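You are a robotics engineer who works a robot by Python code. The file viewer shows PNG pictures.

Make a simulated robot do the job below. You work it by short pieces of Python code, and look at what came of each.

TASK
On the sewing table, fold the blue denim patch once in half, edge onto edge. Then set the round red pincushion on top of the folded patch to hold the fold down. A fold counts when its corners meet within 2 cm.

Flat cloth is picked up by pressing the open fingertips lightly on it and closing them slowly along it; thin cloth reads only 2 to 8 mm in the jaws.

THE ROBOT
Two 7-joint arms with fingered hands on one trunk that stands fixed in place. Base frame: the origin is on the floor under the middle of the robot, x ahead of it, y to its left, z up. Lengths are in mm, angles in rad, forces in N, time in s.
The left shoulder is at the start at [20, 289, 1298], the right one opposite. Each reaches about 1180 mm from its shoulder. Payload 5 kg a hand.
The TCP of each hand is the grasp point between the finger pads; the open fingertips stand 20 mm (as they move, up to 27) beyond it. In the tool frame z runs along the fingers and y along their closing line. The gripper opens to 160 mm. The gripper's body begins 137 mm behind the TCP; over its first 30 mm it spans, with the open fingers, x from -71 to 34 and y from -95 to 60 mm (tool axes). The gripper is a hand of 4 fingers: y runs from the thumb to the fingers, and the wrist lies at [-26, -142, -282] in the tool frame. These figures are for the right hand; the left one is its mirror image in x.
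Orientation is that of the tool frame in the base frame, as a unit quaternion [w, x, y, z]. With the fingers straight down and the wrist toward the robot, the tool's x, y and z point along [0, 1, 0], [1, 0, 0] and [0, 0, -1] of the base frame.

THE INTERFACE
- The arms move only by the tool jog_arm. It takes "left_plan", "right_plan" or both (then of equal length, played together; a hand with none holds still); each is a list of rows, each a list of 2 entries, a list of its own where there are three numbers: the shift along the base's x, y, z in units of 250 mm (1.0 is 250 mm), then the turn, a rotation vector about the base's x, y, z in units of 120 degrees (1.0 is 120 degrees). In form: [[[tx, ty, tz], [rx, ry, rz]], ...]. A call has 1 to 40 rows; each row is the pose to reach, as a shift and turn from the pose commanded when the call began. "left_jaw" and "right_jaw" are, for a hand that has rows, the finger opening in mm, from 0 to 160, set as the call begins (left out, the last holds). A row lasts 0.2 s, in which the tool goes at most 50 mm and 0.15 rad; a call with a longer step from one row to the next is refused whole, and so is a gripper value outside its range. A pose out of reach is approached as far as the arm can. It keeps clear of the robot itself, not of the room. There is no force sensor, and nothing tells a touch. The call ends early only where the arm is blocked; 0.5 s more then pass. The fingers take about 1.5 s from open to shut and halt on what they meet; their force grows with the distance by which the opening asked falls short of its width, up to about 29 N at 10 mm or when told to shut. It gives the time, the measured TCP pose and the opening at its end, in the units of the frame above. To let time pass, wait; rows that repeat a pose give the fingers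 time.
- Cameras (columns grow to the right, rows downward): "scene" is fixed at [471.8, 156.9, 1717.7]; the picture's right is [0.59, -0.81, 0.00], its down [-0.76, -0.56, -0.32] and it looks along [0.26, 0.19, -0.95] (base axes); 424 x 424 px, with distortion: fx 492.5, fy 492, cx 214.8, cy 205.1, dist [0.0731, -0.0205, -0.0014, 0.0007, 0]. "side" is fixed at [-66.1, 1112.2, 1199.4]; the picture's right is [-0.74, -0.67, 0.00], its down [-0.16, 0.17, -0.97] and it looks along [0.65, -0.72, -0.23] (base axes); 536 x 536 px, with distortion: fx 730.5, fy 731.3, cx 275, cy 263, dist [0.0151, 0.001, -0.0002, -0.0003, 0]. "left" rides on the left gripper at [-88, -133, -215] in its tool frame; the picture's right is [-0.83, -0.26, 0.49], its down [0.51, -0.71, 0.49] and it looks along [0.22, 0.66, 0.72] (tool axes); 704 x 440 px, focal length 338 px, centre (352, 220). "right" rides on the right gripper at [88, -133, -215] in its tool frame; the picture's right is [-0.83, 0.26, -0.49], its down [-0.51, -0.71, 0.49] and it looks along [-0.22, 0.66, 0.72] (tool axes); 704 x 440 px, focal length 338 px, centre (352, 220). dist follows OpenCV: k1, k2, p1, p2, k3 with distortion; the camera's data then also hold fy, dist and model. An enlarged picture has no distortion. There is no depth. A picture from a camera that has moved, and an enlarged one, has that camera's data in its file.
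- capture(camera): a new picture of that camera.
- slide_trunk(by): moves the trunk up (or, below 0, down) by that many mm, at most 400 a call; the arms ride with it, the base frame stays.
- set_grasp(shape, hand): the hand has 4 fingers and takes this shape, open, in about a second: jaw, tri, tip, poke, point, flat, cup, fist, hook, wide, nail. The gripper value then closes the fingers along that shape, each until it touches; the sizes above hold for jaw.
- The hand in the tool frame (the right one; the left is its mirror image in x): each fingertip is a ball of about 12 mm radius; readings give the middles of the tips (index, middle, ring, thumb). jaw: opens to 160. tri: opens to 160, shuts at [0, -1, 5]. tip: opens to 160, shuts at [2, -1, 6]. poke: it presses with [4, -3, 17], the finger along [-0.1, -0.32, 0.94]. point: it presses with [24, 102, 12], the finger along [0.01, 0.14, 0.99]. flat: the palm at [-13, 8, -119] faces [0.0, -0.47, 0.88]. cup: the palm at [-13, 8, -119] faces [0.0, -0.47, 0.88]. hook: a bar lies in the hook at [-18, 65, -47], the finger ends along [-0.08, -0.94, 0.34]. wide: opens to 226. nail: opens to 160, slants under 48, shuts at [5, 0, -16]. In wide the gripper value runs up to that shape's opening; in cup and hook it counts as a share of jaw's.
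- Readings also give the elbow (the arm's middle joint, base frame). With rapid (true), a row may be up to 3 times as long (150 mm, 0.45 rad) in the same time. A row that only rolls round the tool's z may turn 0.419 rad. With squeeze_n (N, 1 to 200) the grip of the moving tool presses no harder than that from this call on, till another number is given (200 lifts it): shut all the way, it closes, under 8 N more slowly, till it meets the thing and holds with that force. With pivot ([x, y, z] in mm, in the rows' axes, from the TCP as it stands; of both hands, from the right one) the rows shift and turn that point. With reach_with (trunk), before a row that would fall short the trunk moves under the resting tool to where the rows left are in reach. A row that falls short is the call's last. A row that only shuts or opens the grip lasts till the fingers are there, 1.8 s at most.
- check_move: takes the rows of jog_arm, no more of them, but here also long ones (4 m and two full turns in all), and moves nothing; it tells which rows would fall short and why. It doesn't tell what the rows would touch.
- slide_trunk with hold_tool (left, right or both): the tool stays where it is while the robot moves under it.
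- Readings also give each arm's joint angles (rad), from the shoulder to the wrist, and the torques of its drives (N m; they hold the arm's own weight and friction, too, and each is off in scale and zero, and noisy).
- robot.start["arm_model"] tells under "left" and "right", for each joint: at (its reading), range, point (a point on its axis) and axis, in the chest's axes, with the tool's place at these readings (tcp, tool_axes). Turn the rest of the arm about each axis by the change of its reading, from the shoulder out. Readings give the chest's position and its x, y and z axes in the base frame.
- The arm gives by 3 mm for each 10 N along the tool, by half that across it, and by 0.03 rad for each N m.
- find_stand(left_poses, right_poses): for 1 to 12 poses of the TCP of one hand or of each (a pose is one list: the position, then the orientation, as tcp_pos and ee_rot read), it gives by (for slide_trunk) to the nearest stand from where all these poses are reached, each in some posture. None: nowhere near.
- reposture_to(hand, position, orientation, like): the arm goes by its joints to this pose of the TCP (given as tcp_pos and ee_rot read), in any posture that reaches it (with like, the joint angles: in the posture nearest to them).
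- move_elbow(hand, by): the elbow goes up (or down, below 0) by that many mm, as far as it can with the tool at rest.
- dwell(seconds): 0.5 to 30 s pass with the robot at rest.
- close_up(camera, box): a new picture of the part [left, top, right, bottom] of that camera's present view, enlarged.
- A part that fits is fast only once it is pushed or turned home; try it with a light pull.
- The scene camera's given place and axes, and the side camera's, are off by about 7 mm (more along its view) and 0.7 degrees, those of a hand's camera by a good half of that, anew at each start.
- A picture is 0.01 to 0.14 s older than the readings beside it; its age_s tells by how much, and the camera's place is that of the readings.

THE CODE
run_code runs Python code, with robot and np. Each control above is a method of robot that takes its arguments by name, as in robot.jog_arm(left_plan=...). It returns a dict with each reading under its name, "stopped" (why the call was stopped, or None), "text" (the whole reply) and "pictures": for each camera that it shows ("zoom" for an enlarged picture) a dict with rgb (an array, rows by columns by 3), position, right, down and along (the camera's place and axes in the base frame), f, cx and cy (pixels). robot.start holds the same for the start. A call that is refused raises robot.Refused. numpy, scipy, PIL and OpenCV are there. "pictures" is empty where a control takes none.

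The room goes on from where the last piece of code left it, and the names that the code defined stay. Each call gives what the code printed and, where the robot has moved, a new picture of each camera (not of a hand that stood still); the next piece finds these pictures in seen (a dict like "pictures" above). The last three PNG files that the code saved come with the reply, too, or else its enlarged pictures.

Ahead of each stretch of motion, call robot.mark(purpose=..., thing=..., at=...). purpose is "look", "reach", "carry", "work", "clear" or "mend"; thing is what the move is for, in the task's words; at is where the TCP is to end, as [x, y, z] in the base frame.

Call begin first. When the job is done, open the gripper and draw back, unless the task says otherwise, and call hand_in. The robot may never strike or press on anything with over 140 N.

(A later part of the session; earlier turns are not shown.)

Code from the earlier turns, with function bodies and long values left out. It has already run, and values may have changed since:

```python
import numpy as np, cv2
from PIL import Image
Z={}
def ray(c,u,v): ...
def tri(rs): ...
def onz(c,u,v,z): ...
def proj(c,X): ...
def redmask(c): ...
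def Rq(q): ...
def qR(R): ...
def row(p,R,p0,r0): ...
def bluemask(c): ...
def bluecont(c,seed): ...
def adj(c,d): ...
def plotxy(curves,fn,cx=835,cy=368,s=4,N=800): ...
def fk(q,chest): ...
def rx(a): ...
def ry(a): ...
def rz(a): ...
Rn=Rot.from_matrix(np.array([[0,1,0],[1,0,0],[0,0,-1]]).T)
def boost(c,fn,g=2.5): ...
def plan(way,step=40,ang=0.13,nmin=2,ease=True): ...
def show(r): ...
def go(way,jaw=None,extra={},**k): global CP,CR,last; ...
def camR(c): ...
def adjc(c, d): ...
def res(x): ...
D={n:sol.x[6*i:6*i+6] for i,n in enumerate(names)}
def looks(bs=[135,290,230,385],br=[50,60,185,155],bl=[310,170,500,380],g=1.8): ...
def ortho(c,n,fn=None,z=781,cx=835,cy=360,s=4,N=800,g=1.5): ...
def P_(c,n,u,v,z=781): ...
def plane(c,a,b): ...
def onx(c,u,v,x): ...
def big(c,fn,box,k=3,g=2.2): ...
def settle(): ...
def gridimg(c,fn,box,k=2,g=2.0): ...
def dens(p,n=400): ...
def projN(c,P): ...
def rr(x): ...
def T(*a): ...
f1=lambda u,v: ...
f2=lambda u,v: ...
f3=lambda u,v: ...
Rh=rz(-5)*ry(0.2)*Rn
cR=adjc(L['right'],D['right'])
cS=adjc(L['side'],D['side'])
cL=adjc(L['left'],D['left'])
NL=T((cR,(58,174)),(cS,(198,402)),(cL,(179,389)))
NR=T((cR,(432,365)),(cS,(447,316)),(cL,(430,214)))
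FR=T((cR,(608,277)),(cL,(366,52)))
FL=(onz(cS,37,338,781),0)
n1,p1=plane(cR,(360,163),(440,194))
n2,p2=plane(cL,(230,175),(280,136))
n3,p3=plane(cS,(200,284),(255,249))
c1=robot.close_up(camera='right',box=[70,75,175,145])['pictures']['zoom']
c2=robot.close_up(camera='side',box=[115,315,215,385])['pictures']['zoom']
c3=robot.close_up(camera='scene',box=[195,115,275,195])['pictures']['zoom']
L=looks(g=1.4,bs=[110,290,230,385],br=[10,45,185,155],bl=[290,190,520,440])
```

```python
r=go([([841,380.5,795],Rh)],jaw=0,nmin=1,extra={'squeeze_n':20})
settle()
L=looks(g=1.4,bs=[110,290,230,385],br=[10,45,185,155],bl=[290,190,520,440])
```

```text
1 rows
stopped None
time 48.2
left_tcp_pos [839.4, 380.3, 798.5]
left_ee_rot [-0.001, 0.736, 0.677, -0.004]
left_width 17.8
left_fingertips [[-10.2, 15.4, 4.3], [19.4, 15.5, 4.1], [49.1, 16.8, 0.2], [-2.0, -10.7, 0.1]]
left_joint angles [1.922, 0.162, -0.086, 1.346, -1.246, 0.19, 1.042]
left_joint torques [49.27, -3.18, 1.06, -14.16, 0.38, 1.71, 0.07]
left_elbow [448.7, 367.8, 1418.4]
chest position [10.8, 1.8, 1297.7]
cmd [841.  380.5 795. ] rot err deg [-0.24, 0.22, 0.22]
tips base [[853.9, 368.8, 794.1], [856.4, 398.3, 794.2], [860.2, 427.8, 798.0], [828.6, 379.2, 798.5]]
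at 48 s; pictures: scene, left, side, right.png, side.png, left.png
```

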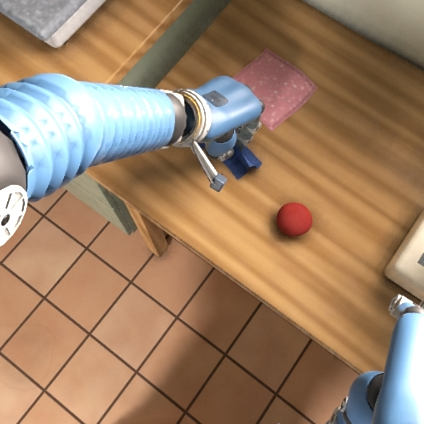

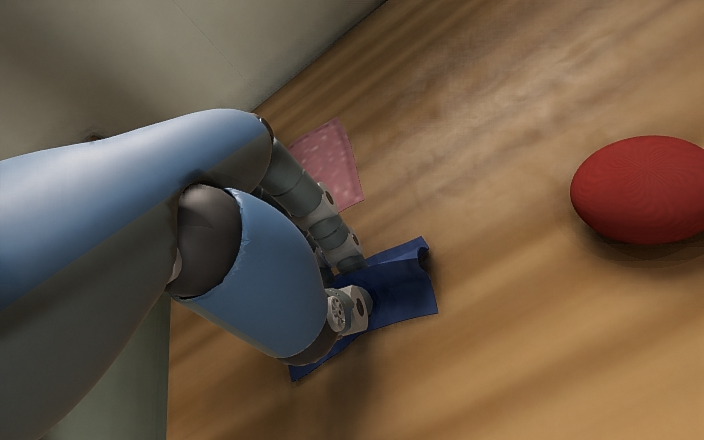

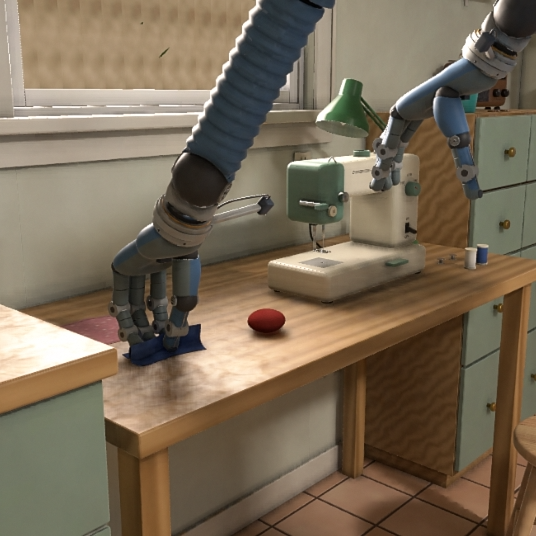

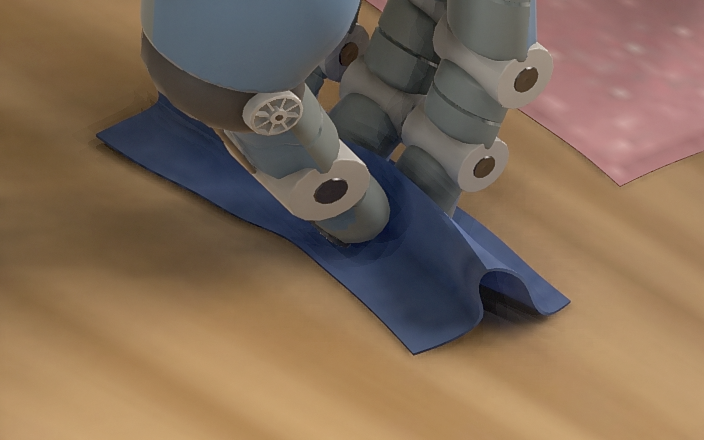

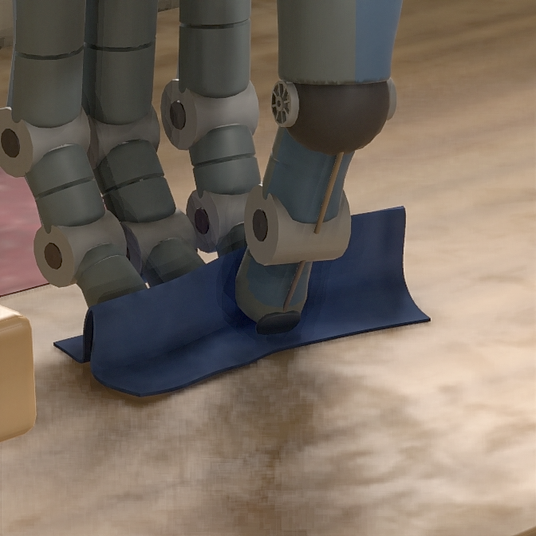

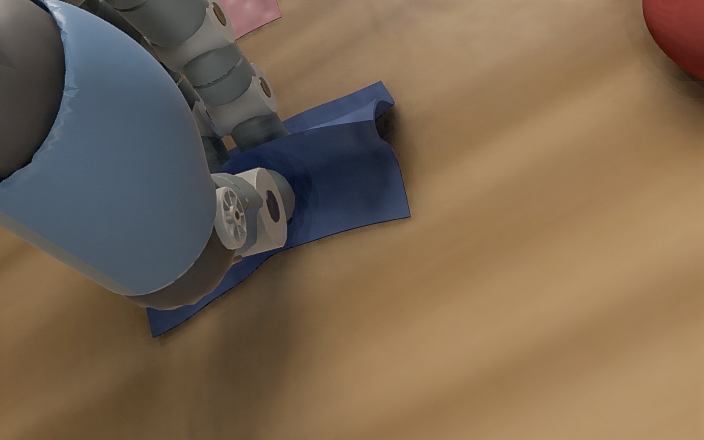

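```python
robot.mark(purpose='work',thing='blue denim patch',at=[841,380.5,848])
r=go([([841,380.5,848],Rh)],step=8)
settle()
L=looks(g=1.4,bs=[110,265,230,385],br=[10,20,185,155],bl=[290,190,520,440])
```

```text
8 rows
stopped None
time 51.2
left_tcp_pos [838.7, 380.1, 850.3]
left_ee_rot [-0.003, 0.737, 0.676, -0.006]
left_width 5.0
left_fingertips [[-9.9, 15.2, 6.2], [19.3, 10.2, 4.3], [47.8, 9.0, -0.2], [-1.6, -9.2, 2.3]]
left_joint angles [2.021, 0.178, -0.07, 1.401, -1.506, 0.155, 1.274]
left_joint torques [49.92, -5.37, 1.59, -16.3, 0.57, 1.14, 0.11]
left_elbow [430.3, 369.7, 1457.5]
chest position [10.9, 1.9, 1297.5]
cmd [841.  380.5 848. ] rot err deg [-0.23, 0.54, 0.06]
tips base [[852.9, 368.9, 844.0], [850.5, 398.4, 845.8], [851.8, 426.9, 850.2], [829.4, 379.3, 848.1]]
at 51 s; pictures: scene, left, side, right.png, side.png, left.png
```

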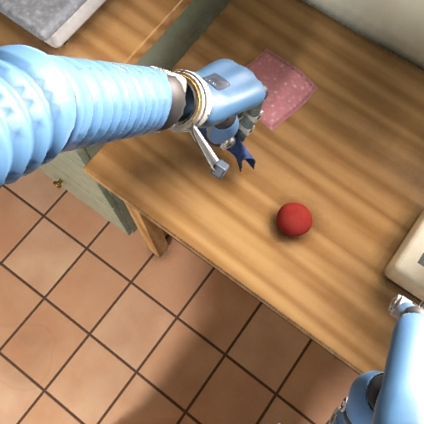

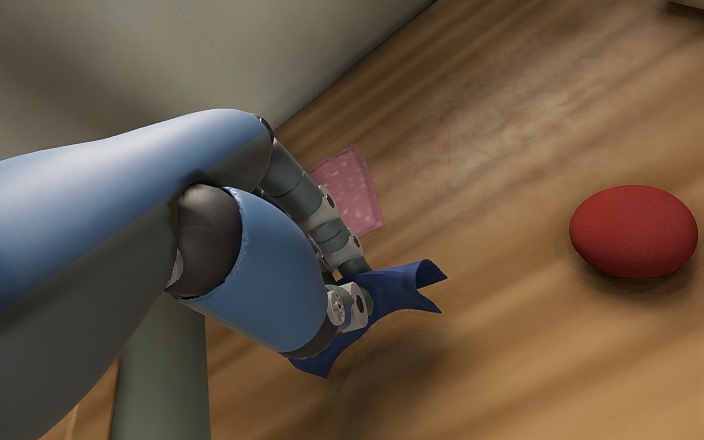

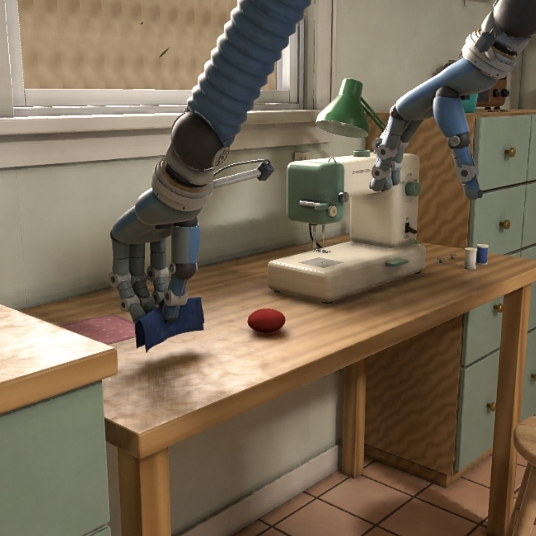

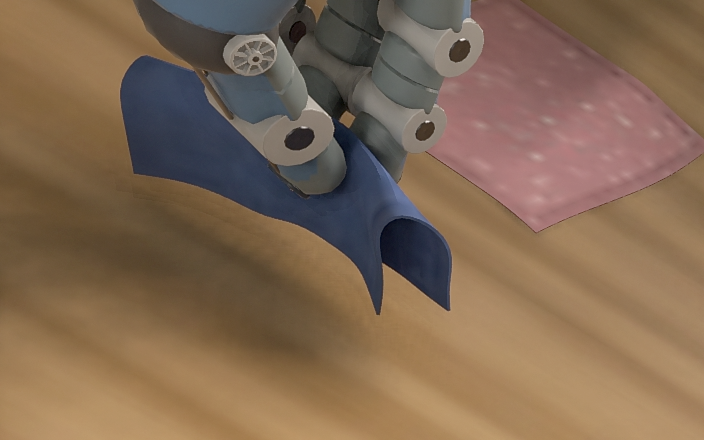

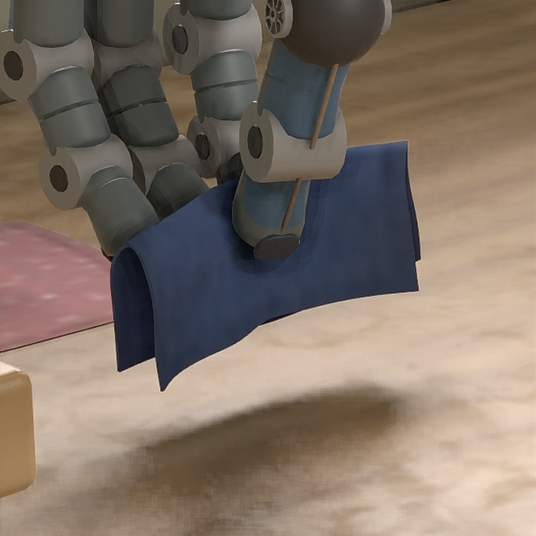

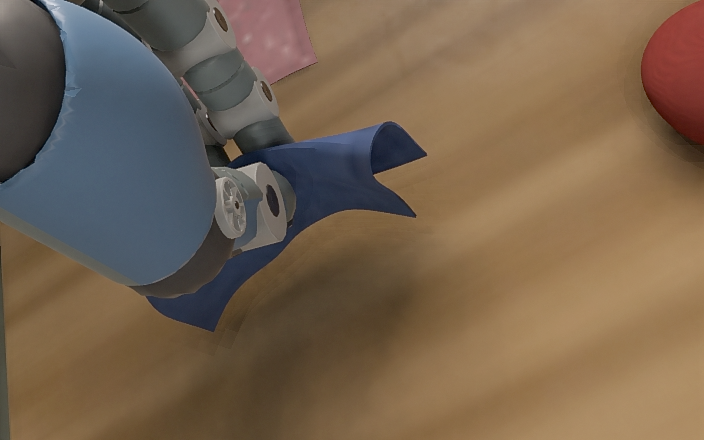

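```python
cR=adjc(L['right'],D['right']);cS=adjc(L['side'],D['side']);cL=adjc(L['left'],D['left'])
print('NL',T((cR,(135,174)),(cS,(162,391)),(cL,(214,331))));print('NR',T((cR,(378,314)),(cS,(417,291)),(cL,(416,217))))
print('FR',T((cR,(449,310)),(cS,(420,260)),(cL,(427,155))));print('FL on y',[ (lambda p,d:p+d*(y-p[1])/d[1])(*ray(cS,118,372)) for y in(440,445,450)])
print('crest R',T((cR,(402,217)),(cS,(407,142)),(cL,(387,122))));print('crest L',T((cR,(143,56)),(cS,(127,245))))
for ang in(45,55,60):
    Rt=rz(-5)*ry(-ang)*Rn
    print(ang,'z axis',Rt.apply([0,0,1]).round(2).tolist(),'wrist',Rt.apply([26,-142,-282]),'cam',Rt.apply([-88,-133,-215]),'body',Rt.apply([0,-95,-137]),Rt.apply([0,-83,-206]))
c2=robot.close_up(camera='side',box=[125,230,235,350])['pictures']['zoom'];gridimg(c2,'b.png',(0,0,536,536),1.5)
c2=robot.close_up(camera='side',box=[130,130,300,300])['pictures']['zoom'];gridimg(c2,'a.png',(0,0,536,536),1.5)
```

```text
NL (array([812. , 443.3, 801.3]), [0.9, 0.2, 0.9])
NR (array([803.6, 330.2, 812.3]), [0.5, 0.6, 0.9])
FR (array([822.8, 311.4, 816. ]), [0.3, 1.0, 1.1])
FL on y [array([841. , 440. , 800.6]), array([834.3, 445. , 803.6]), array([827.6, 450. , 806.5])]
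crest R (array([815.1, 320.9, 867.1]), [5.7, 1.5, 6.4])
crest L (array([826.8, 444.2, 852.1]), [0.1, 0.1])
45 z axis [0.7, -0.06, -0.71] wrist [-296.4   52.    99. ] cam [-252.8  -66.2   58. ] body [-163.4   14.3   29.7] [-203.6   17.8   87. ]
55 z axis [0.82, -0.07, -0.57] wrist [-309.    53.1   45.4] cam [-259.1  -65.7   14.4] body [-166.1   14.5    0.8] [-215.5   18.9   50.2]
60 z axis [0.86, -0.08, -0.5] wrist [-311.8   53.4   18. ] cam [-259.4  -65.6   -7.7] body [-165.5   14.5  -13.8] [-219.1   19.2   31.1]
at 51 s; pictures: b.png, a.png
```

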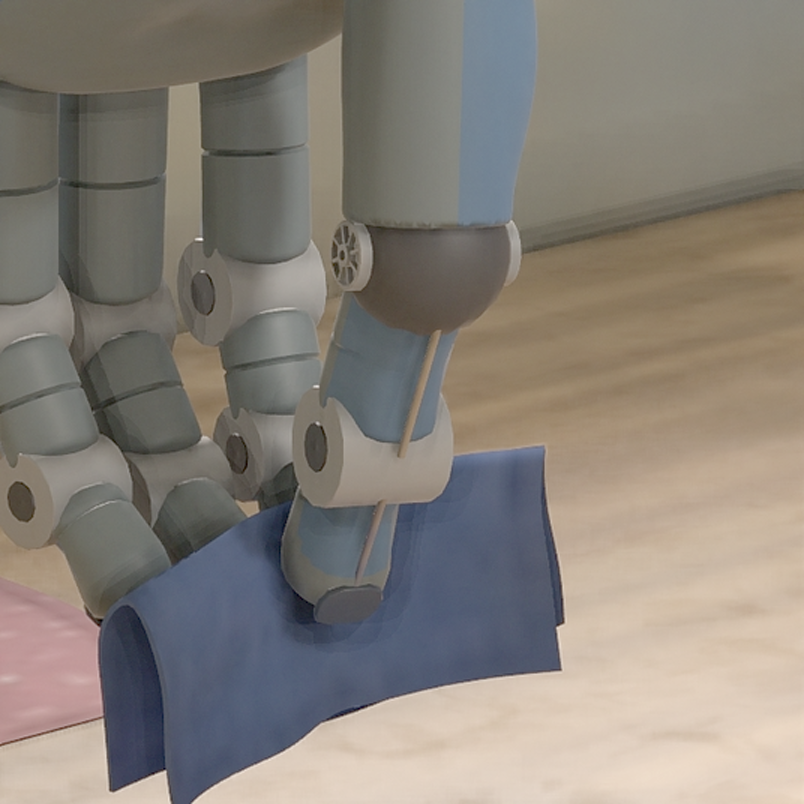

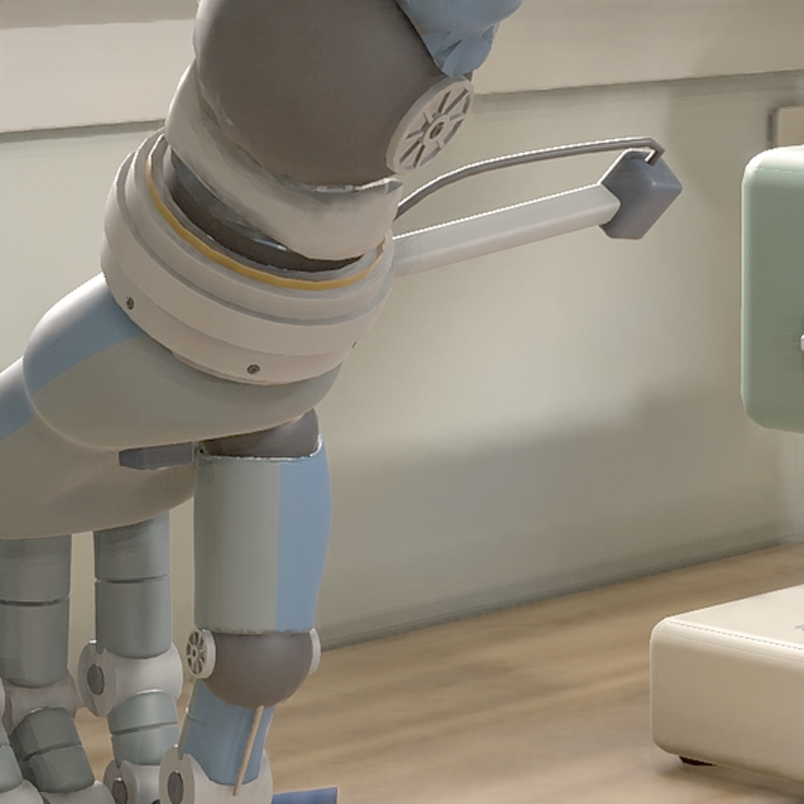

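```python
def Rt(a):return rz(-5)*ry(-a)*Rn
way=[([852,380,847],Rt(20)),([846,380,836],Rt(35)),([820,382,818],Rt(40)),([790,384.5,805],Rt(40))]
rows=plan(way,step=9,ang=0.09);chk=robot.check_move(left_plan=rows);print(len(rows),chk['text'])
if 'every row is in reach' in chk['text']:
    robot.mark(purpose='work',thing='blue denim patch',at=[790,384.5,805])
    r=go(way,step=9,ang=0.09)
    settle()
    L=looks(g=1.4,bs=[120,290,240,400],br=[5,50,180,170],bl=[290,190,520,440])
```

```text
19 every row is in reach
left fingertips at the last pose, as now bent (base frame): [[802.0, 373.0, 813.0], [800.0, 402.0, 811.0], [799.0, 431.0, 814.0], [782.0, 383.0, 801.0]]
19 rows
stopped None
time 55.6
left_tcp_pos [788.4, 384.4, 807.5]
left_ee_rot [0.251, 0.692, 0.636, 0.232]
left_width 5.0
left_fingertips [[-9.9, 15.2, 6.2], [19.3, 10.2, 4.3], [47.8, 9.0, -0.2], [-1.6, -9.2, 2.3]]
left_joint angles [1.71, -0.019, -0.347, 1.731, -0.183, 1.412, 0.344]
left_joint torques [43.4, -1.7, -7.85, -5.5, 1.75, 5.27, 0.13]
left_elbow [468.5, 292.0, 1328.0]
chest position [10.5, 1.9, 1296.8]
cmd [790.  384.5 805. ] rot err deg [0.11, 0.02, 0.21]
tips base [[803.1, 373.2, 812.5], [800.6, 402.7, 810.8], [799.1, 431.5, 813.5], [782.7, 383.3, 799.8]]
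at 56 s; pictures: scene, left, side, right.png, side.png, left.png
```

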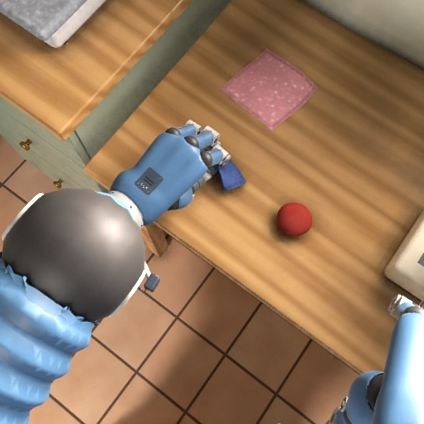

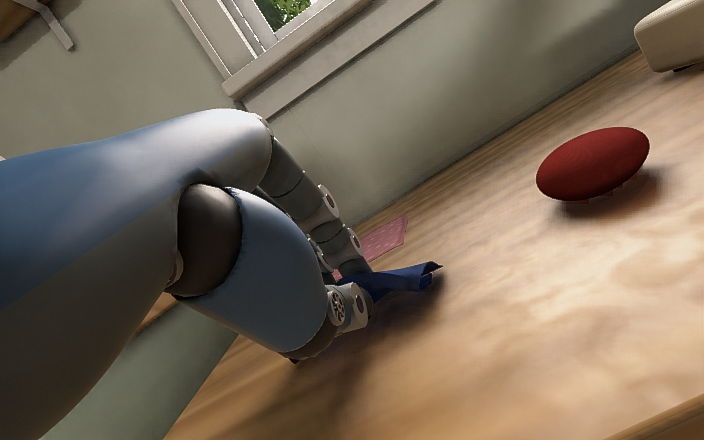

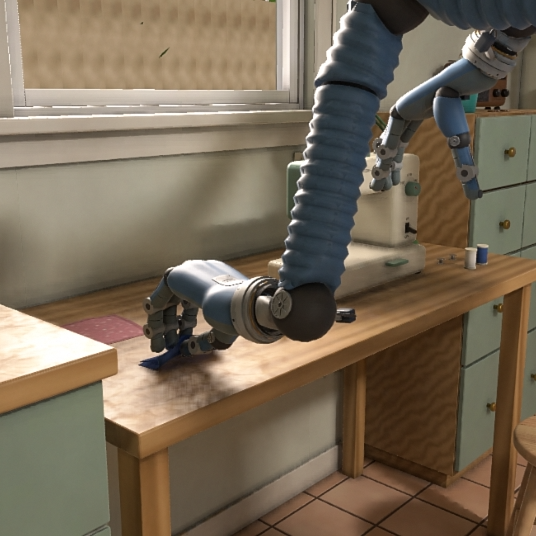

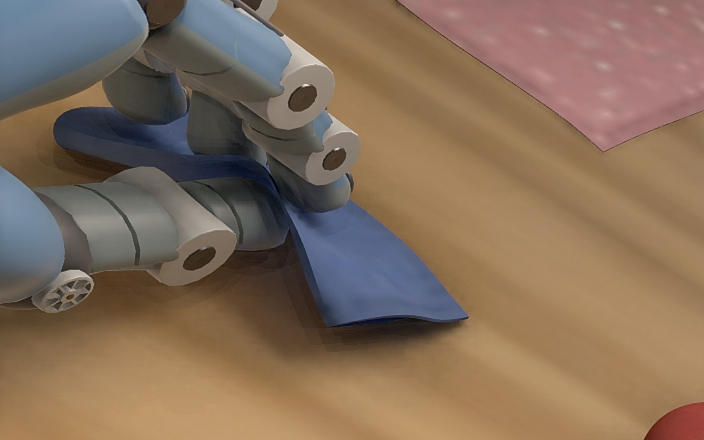

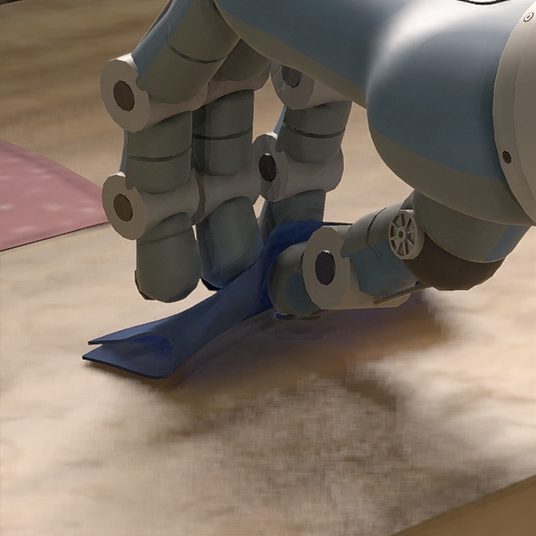

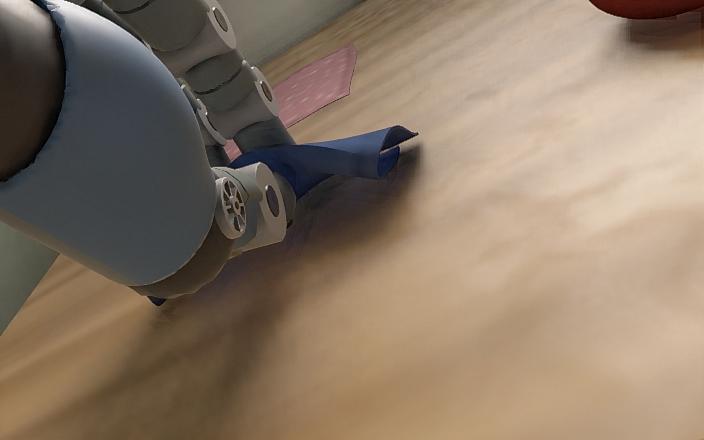

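```python
robot.mark(purpose='clear',thing='blue denim patch',at=[735,380,850])
way=[([789,384.5,816],Rt(40)),([770,386,819],Rt(40)),([748,387,826],Rt(38)),([735,380,850],Rt(30))]
r=go(way,jaw=26,step=8,ang=0.09,ease=False)
settle()
L=looks(g=1.4,bs=[120,290,240,400],br=[5,50,180,170],bl=None)
```

```text
11 rows
stopped None
time 58.9
left_tcp_pos [731.2, 379.1, 853.3]
left_ee_rot [0.191, 0.711, 0.654, 0.174]
left_width 28.2
left_fingertips [[-10.0, 24.8, 5.7], [19.4, 25.1, 6.5], [47.5, 26.1, 1.3], [-0.2, -27.5, 3.2]]
left_joint angles [1.901, -0.082, -0.393, 1.965, -0.283, 1.297, 0.401]
left_joint torques [42.2, -2.64, -8.76, -5.66, 1.99, 5.02, 0.18]
left_elbow [452.8, 265.7, 1412.5]
chest position [10.5, 3.1, 1298.5]
cmd [735. 380. 850.] rot err deg [-0.13, 0.06, 0.18]
tips base [[754.6, 367.1, 860.8], [757.7, 396.3, 860.2], [758.4, 424.5, 865.1], [709.0, 380.7, 836.8]]
at 59 s; pictures: scene, left, side, right.png, side.png
```

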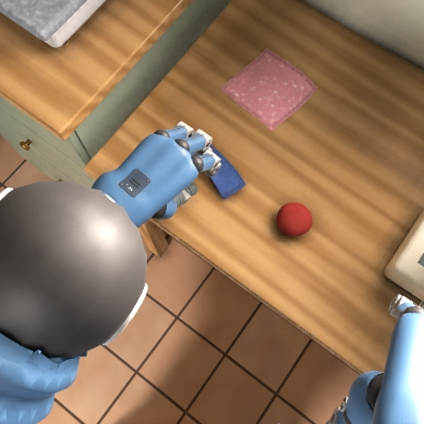

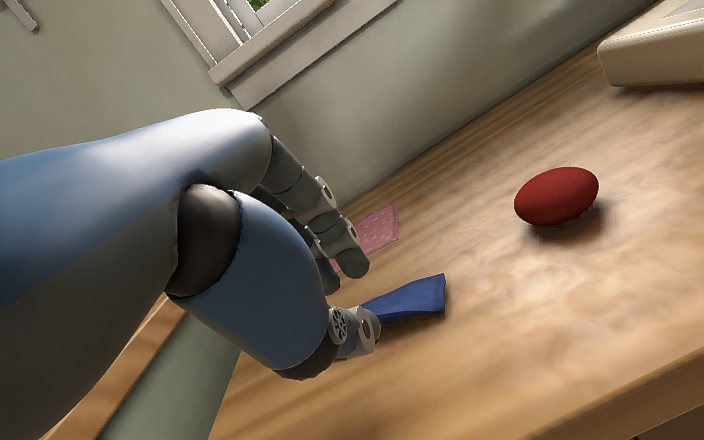

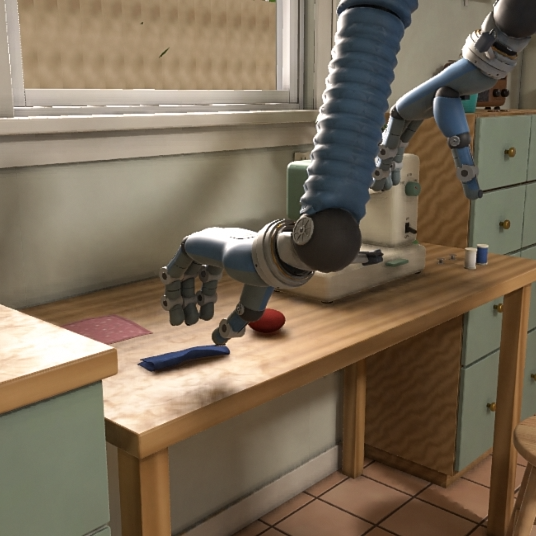

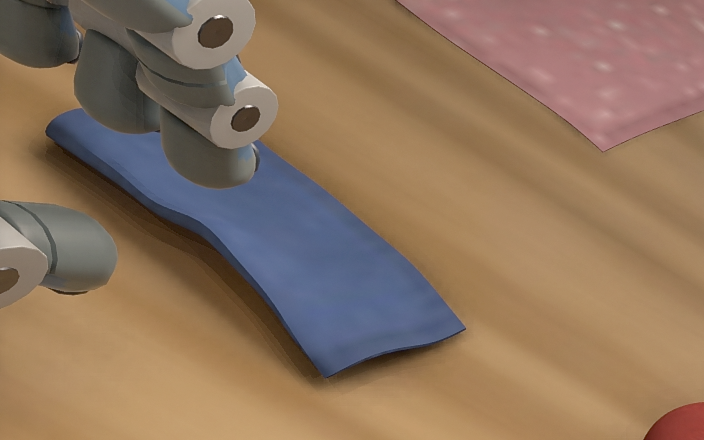

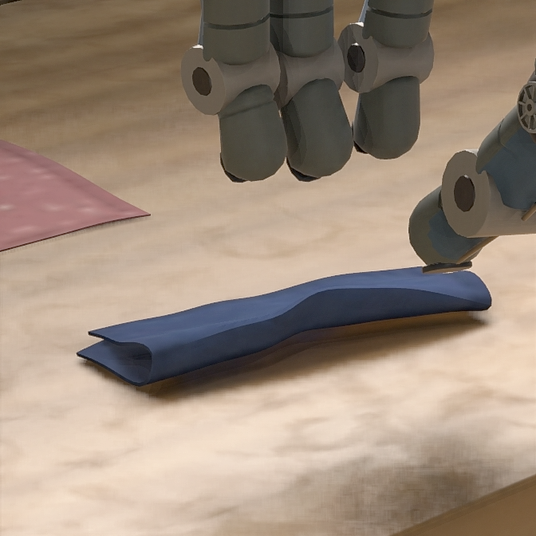

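```python
c1=robot.close_up(camera='left',box=[355,255,472,335])['pictures']['zoom'];c1a=adjc(c1,D['left']);gridimg(c1,'a.png',(0,0,704,440),1.5,2.2)
c2=robot.close_up(camera='side',box=[130,320,235,390])['pictures']['zoom'];c2a=adjc(c2,D['side']);gridimg(c2,'b.png',(0,100,536,420),2)
c3=robot.close_up(camera='scene',box=[185,135,256,206])['pictures']['zoom'];c3a=adjc(c3,D['scene']);gridimg(c3,'c.png',(0,0,424,424),2,1.5)
```

```text
at 59 s; pictures: a.png, b.png, c.png
```

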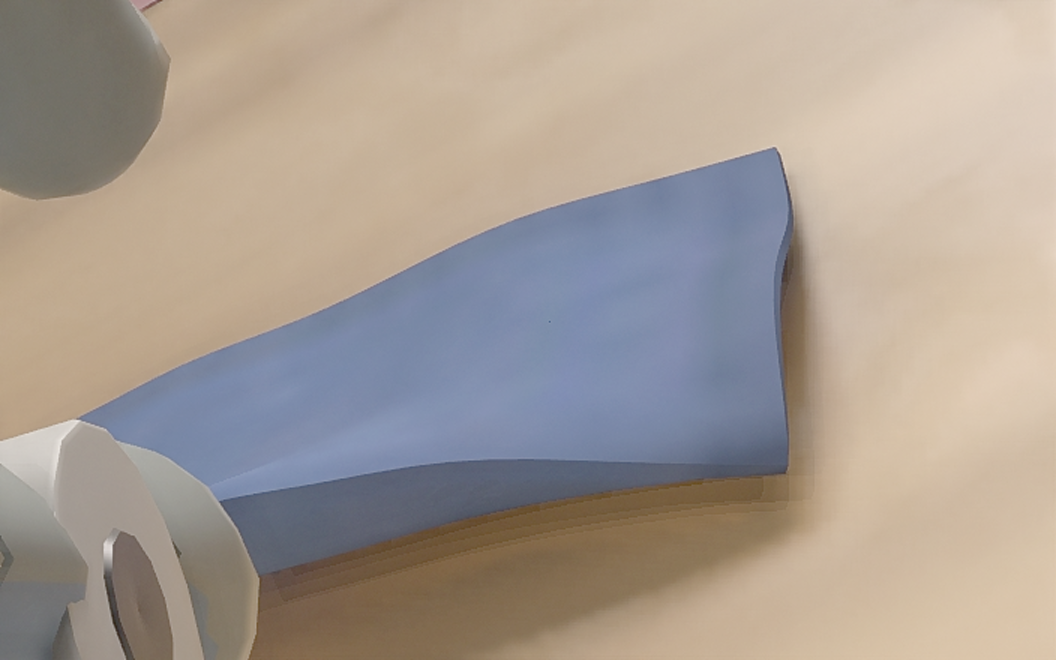

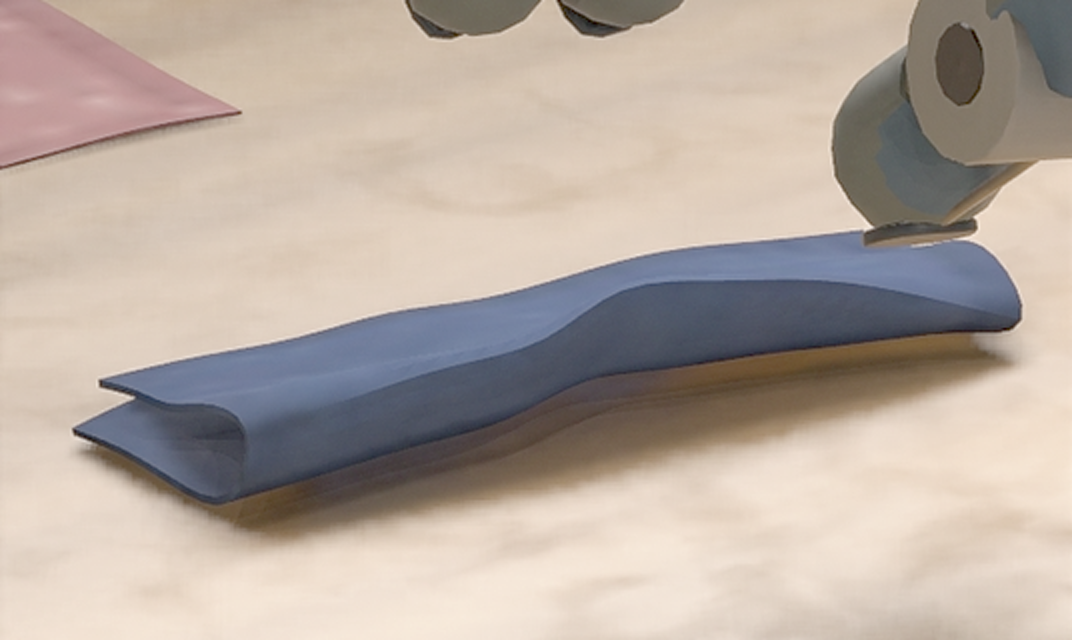

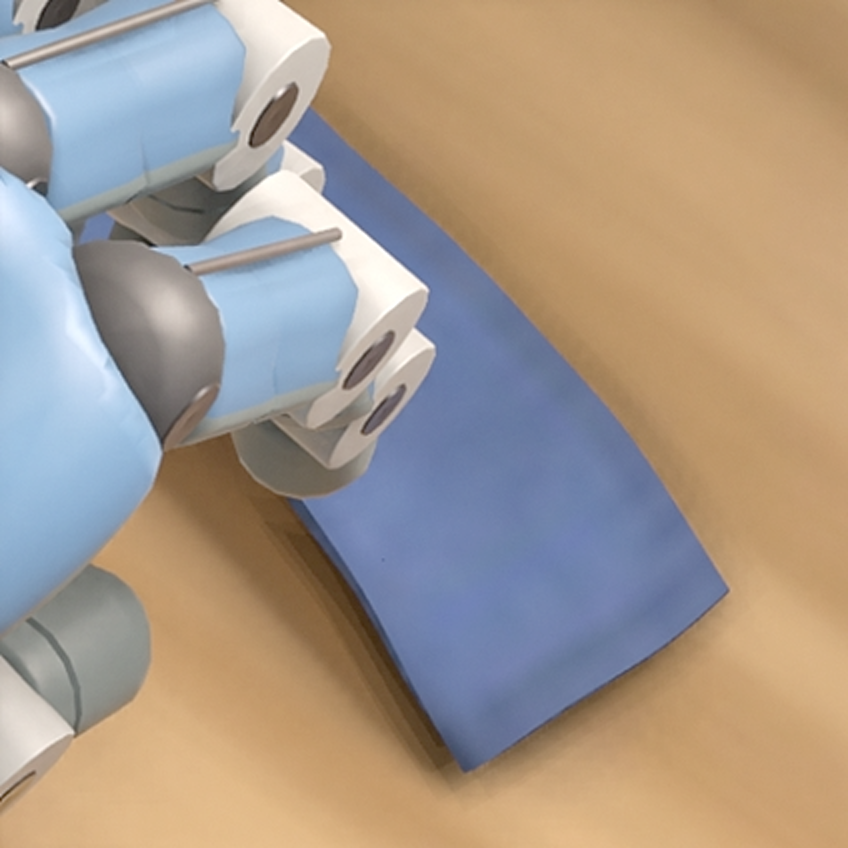

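```python
cR=adjc(L['right'],D['right'])
g1=lambda u,v:(u/1.5,v/1.5);g2=lambda u,v:(u/2,100+v/2);g3=lambda u,v:(u/2,v/2)
print('top R',T((c1a,g1(775,149)),(c3a,g3(727,591)),(cR,(466,328))))
print('crease R',T((c1a,g1(788,465)),(c3a,g3(467,771)),(cR,(325,376)),(c2a,g2(1020,318))))
for z in(781,783,785):print('bottom L',onz(c2a,*g2(74,431),z))
for z in(786,789,792):print('top L',onz(c2a,*g2(100,383),z))
print('crease L',T((cR,(47,133)),(c2a,g2(240,470))))
print('edge top',[onz(c3a,*g3(*p),785).round(1).tolist() for p in[(315,110),(440,225),(540,335),(630,440)]])
print('crease mid top',T((cR,(165,204)),(c2a,g2(620,292))))
# bottom right corner from the low view just before the release
zz=robot.close_up(camera='left',box=[290,190,520,440])['pictures']['zoom']
Rnow=Rq(last['left_ee_rot']);Rold=Rq([0.251,0.692,0.636,0.232]);dR=Rold*Rnow.inv()
old=dict(zz);old['position']=np.array([788.4,384.4,807.5])+dR.apply(zz['position']-np.array(last['left_tcp_pos']))
for k in('right','down','along'):old[k]=dR.apply(zz[k])
old=adjc(old,D['left'])
print('old top R',T((old,(418,133)),(cR,(467,319))),'old bottom R',[onz(old,398,147,z).round(1).tolist() for z in(781,783,785)])
p1=robot.close_up(camera='left',box=[500,150,617,245])['pictures']['zoom'];gridimg(p1,'a.png',(0,0,704,440),1.5,1.6)
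p2=robot.close_up(camera='right',box=[140,140,257,220])['pictures']['zoom']
rs=[ray(adjc(p,D[n]),*cv2.fitEllipse(redmask(p))[0]) for p,n in((p1,'left'),(p2,'right'),(Z['side'],'side'),(Z['scene'],'scene'))];print(tri(rs))
```

```text
top R (array([796.8, 309.7, 784.8]), [0.3, 0.7, 0.4])
crease R (array([744.5, 326.4, 785.7]), [0.9, 0.4, 0.6, 0.7])
bottom L [824.8 451.9 781. ]
bottom L [820.6 455.  783. ]
bottom L [816.4 458.2 785. ]
top L [827.8 444.4 786. ]
top L [821.3 449.2 789. ]
top L [814.9 454.  792. ]
crease L (array([778.4, 455.9, 787.5]), [0.6, 0.6])
edge top [[827.2, 419.7, 785.0], [822.5, 389.3, 785.0], [816.0, 363.4, 785.0], [809.3, 339.6, 785.0]]
crease mid top (array([761.9, 396.6, 805.6]), [1.9, 1.9])
old top R (array([801. , 311.9, 784.9]), [0.1, 0.1]) old bottom R [[808.5, 322.9, 781.0], [803.6, 322.8, 783.0], [798.6, 322.7, 785.0]]
(array([787. , 190.9, 801.2]), [1.7, 0.7, 1.2, 0.3])
at 59 s; pictures: a.png
```

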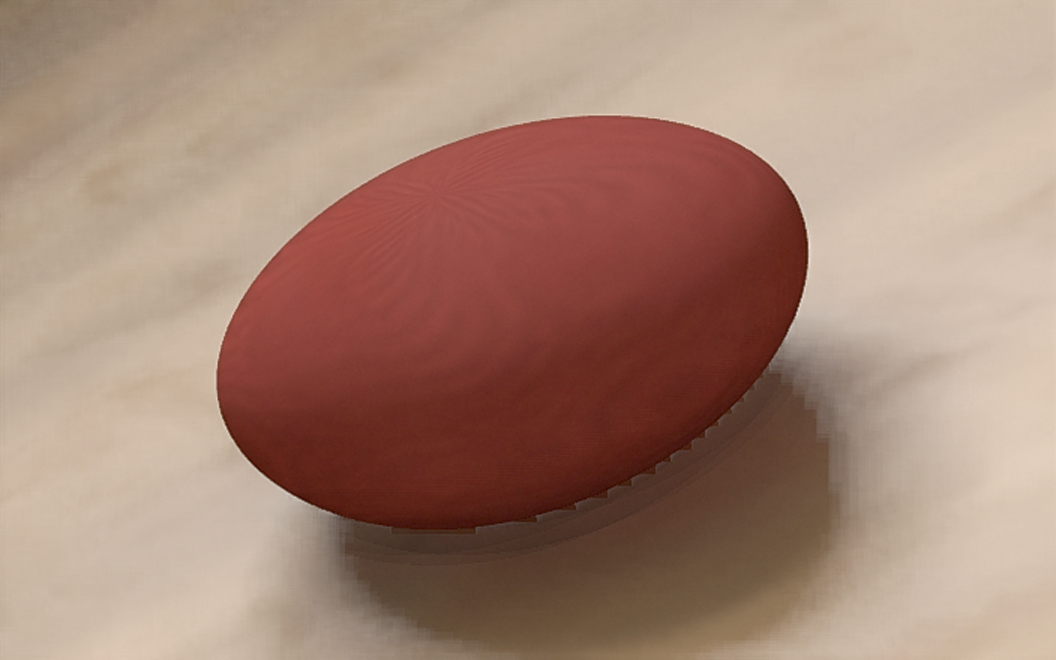

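```python
Rp=rz(-8)*Rn
way=[([755,310,872],rz(-6)*ry(-18)*Rn),([784,208,868],rz(-8)*ry(-3)*Rn),([789.5,190,835],Rp),([789.5,190,801],Rp)]
rows=plan(way,step=22,ang=0.1);chk=robot.check_move(left_plan=rows);print(len(rows),chk['text'])
if 'every row is in reach' in chk['text']:
    robot.mark(purpose='reach',thing='red pincushion',at=[789.5,190,801])
    r=go(way,jaw=100,step=22,ang=0.1,extra={'squeeze_n':10})
    L={}
    L['left']=robot.close_up(camera='left',box=[280,200,460,400])['pictures']['zoom']
    L['right']=robot.close_up(camera='right',box=[30,70,270,240])['pictures']['zoom']
    L['side']=robot.close_up(camera='side',box=[125,270,325,400])['pictures']['zoom']
```

```text
16 every row is in reach
left fingertips at the last pose, as now bent (base frame): [[811.0, 176.0, 798.0], [815.0, 205.0, 798.0], [820.0, 233.0, 803.0], [761.0, 193.0, 800.0]]
16 rows
stopped None
time 63.2
left_tcp_pos [786.9, 188.6, 804.5]
left_ee_rot [0.003, 0.754, 0.657, -0.001]
left_width 96.4
left_fingertips [[-9.6, 62.5, 6.5], [18.2, 62.0, 6.3], [47.9, 63.2, 0.4], [-0.2, -64.0, 4.1]]
left_joint angles [2.0, -0.204, -0.096, 1.578, -0.506, 0.278, 0.604]
left_joint torques [46.9, 3.23, -5.14, -12.65, 0.53, 3.2, 0.07]
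left_elbow [434.5, 200.6, 1450.7]
chest position [11.5, 0.8, 1297.5]
cmd [789.5 190.  801. ] rot err deg [-0.33, -0.14, 0.13]
tips base [[847.5, 170.5, 798.3], [850.8, 198.1, 798.3], [856.1, 227.4, 804.0], [723.5, 197.1, 800.2]]
at 63 s; pictures: scene, left, side, 276_zoom.png, 277_zoom.png, 278_zoom.png
```

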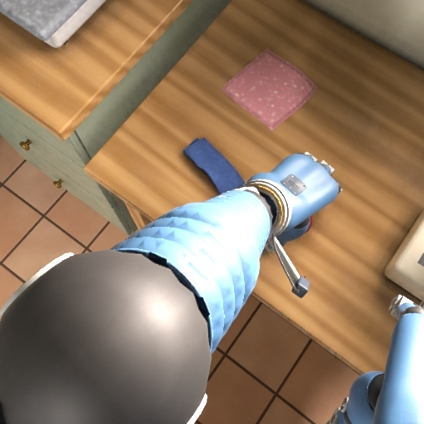

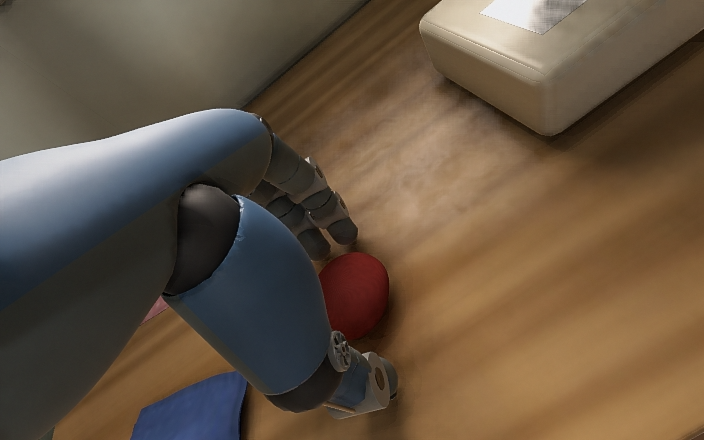

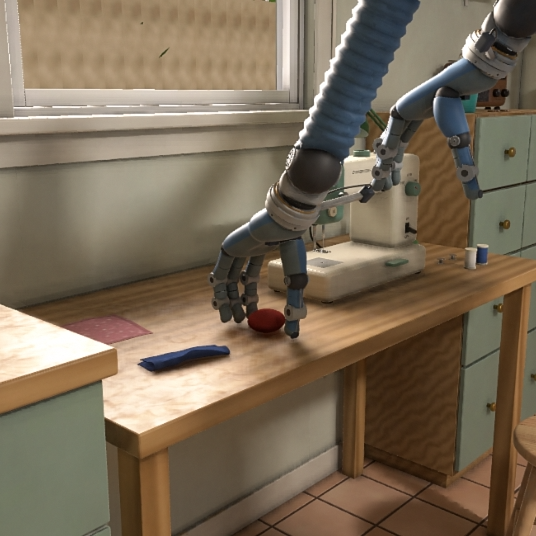

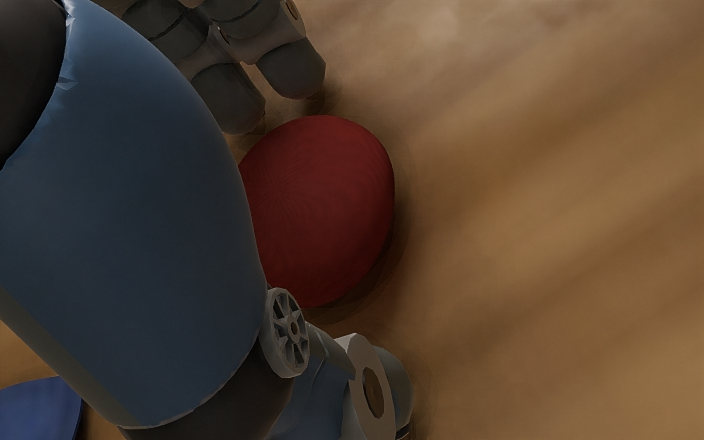

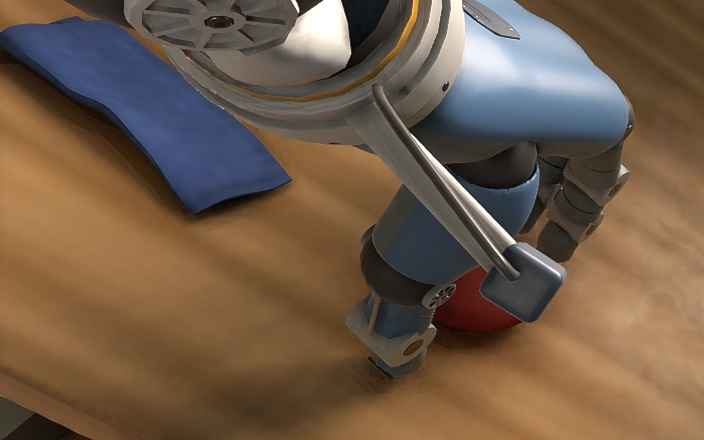

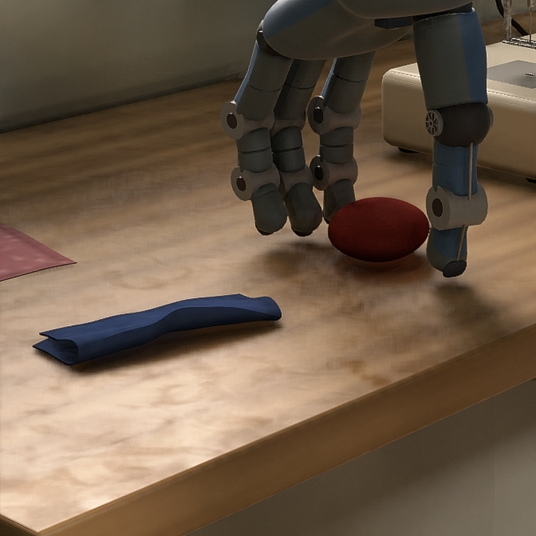

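```python
r=go([([789.5,190,801],Rp)],jaw=50,nmin=1,extra={'squeeze_n':10})
settle()
cs=robot.close_up(camera='scene',box=[175,125,255,205])['pictures']['zoom']
cr=robot.close_up(camera='right',box=[10,65,140,155])['pictures']['zoom']
a=ortho(cs,'scene',None,z=790,cx=790,cy=385,N=640);b=ortho(cr,'right',None,z=790,cx=790,cy=385,N=640)
Image.fromarray(np.hstack([a,b])).save('a.png')
c=robot.close_up(camera='side',box=[205,270,315,360])['pictures']['zoom'];gridimg(c,'b.png',(0,0,536,536),1,1.5)
c=robot.close_up(camera='left',box=[280,200,460,400])['pictures']['zoom'];gridimg(c,'c.png',(0,0,704,440),1,1.8)
```

```text
1 rows
stopped None
time 64.7
left_tcp_pos [787.4, 189.3, 803.8]
left_ee_rot [0.002, 0.754, 0.657, 0.0]
left_width 52.3
left_fingertips [[-9.8, 36.4, 6.6], [19.0, 37.2, 6.1], [47.6, 33.6, 1.5], [0.1, -38.0, 3.5]]
left_joint angles [1.998, -0.202, -0.098, 1.578, -0.506, 0.278, 0.604]
left_joint torques [47.95, 2.0, -4.39, -13.36, 0.54, 3.16, 0.13]
left_elbow [437.8, 203.3, 1450.6]
chest position [11.4, 0.9, 1297.5]
cmd [789.5 190.  801. ] rot err deg [-0.17, -0.15, 0.13]
tips base [[822.1, 174.6, 797.3], [826.9, 203.0, 797.8], [827.2, 231.8, 802.3], [749.8, 194.6, 800.2]]
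at 65 s; pictures: scene, left, side, a.png, b.png, c.png
```

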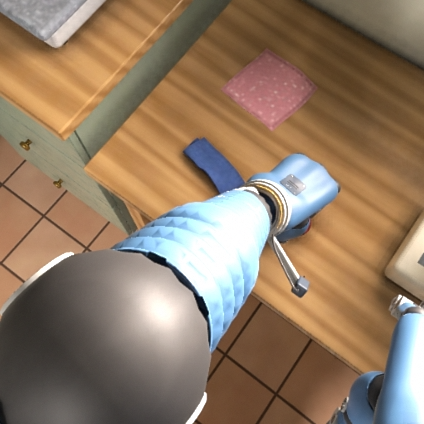

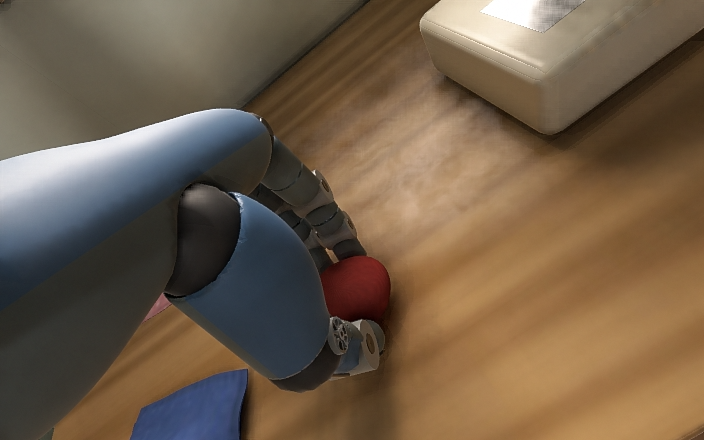

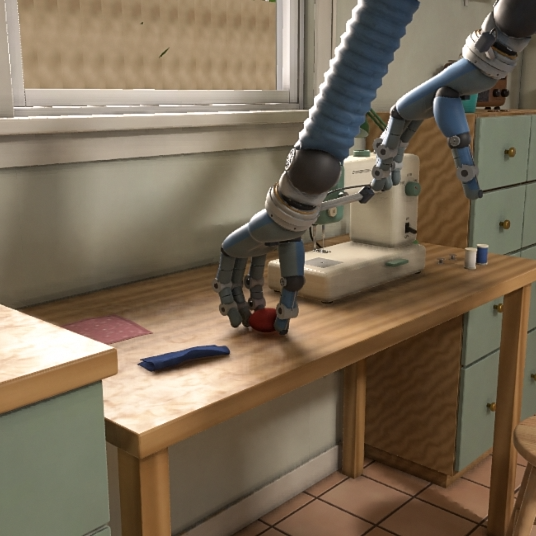

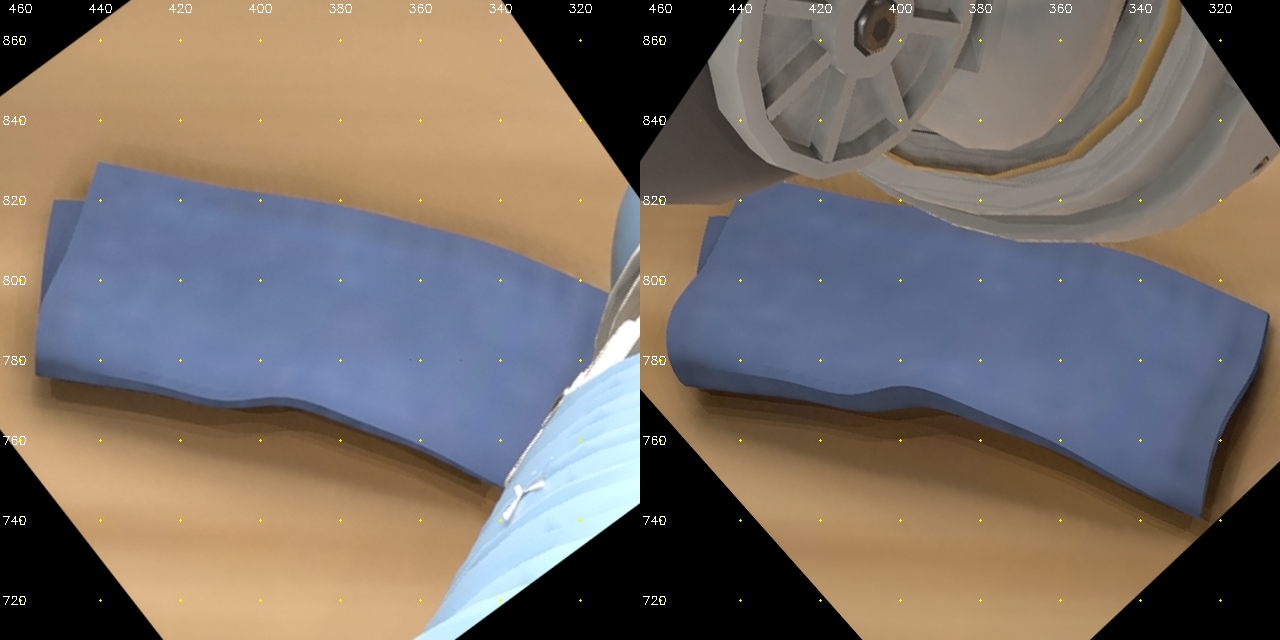

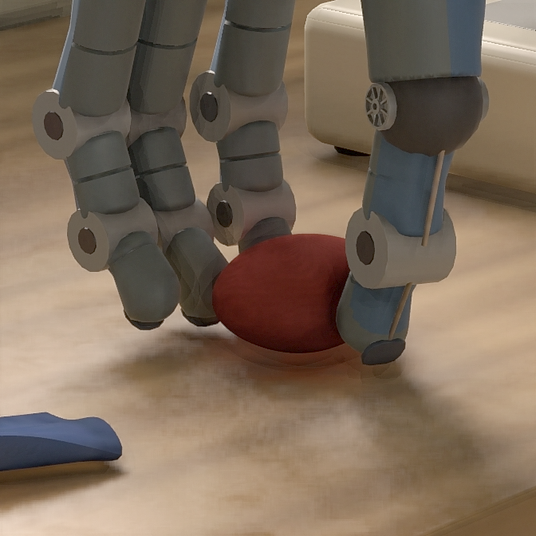

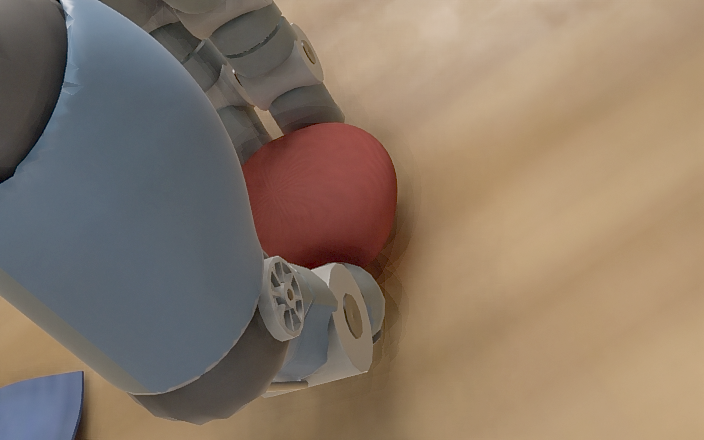

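```python
Rq2=rz(-12)*Rn
way=[([790,196,830],Rp),([795,270,858],rz(-10)*Rn),([801,368,853],Rq2),([802,381,830],Rq2)]
robot.mark(purpose='carry',thing='red pincushion',at=[800,384,806])
r=go(way,step=20,ang=0.1)
settle()
L=looks(g=1.4,bs=[120,290,240,400],br=[5,50,180,170],bl=[270,200,500,440])
```

```text
16 rows
stopped None
time 68.6
left_tcp_pos [800.4, 381.9, 833.3]
left_ee_rot [0.003, 0.776, 0.631, -0.002]
left_width 45.9
left_fingertips [[-9.3, 34.7, 6.8], [18.7, 35.7, 6.0], [47.9, 29.1, 0.6], [0.2, -40.1, 5.1]]
left_joint angles [2.03, 0.382, 0.108, 1.497, -0.997, 0.093, 0.435]
left_joint torques [47.99, -7.44, 9.07, -13.24, 0.28, 3.43, 0.22]
left_elbow [409.0, 452.6, 1453.7]
chest position [10.0, 3.2, 1297.0]
cmd [802. 381. 830.] rot err deg [-0.41, -0.04, 0.23]
tips base [[832.5, 365.7, 826.6], [839.2, 392.9, 827.2], [838.7, 422.9, 832.4], [761.2, 390.2, 828.1]]
at 69 s; pictures: scene, left, side, right.png, side.png, left.png
```

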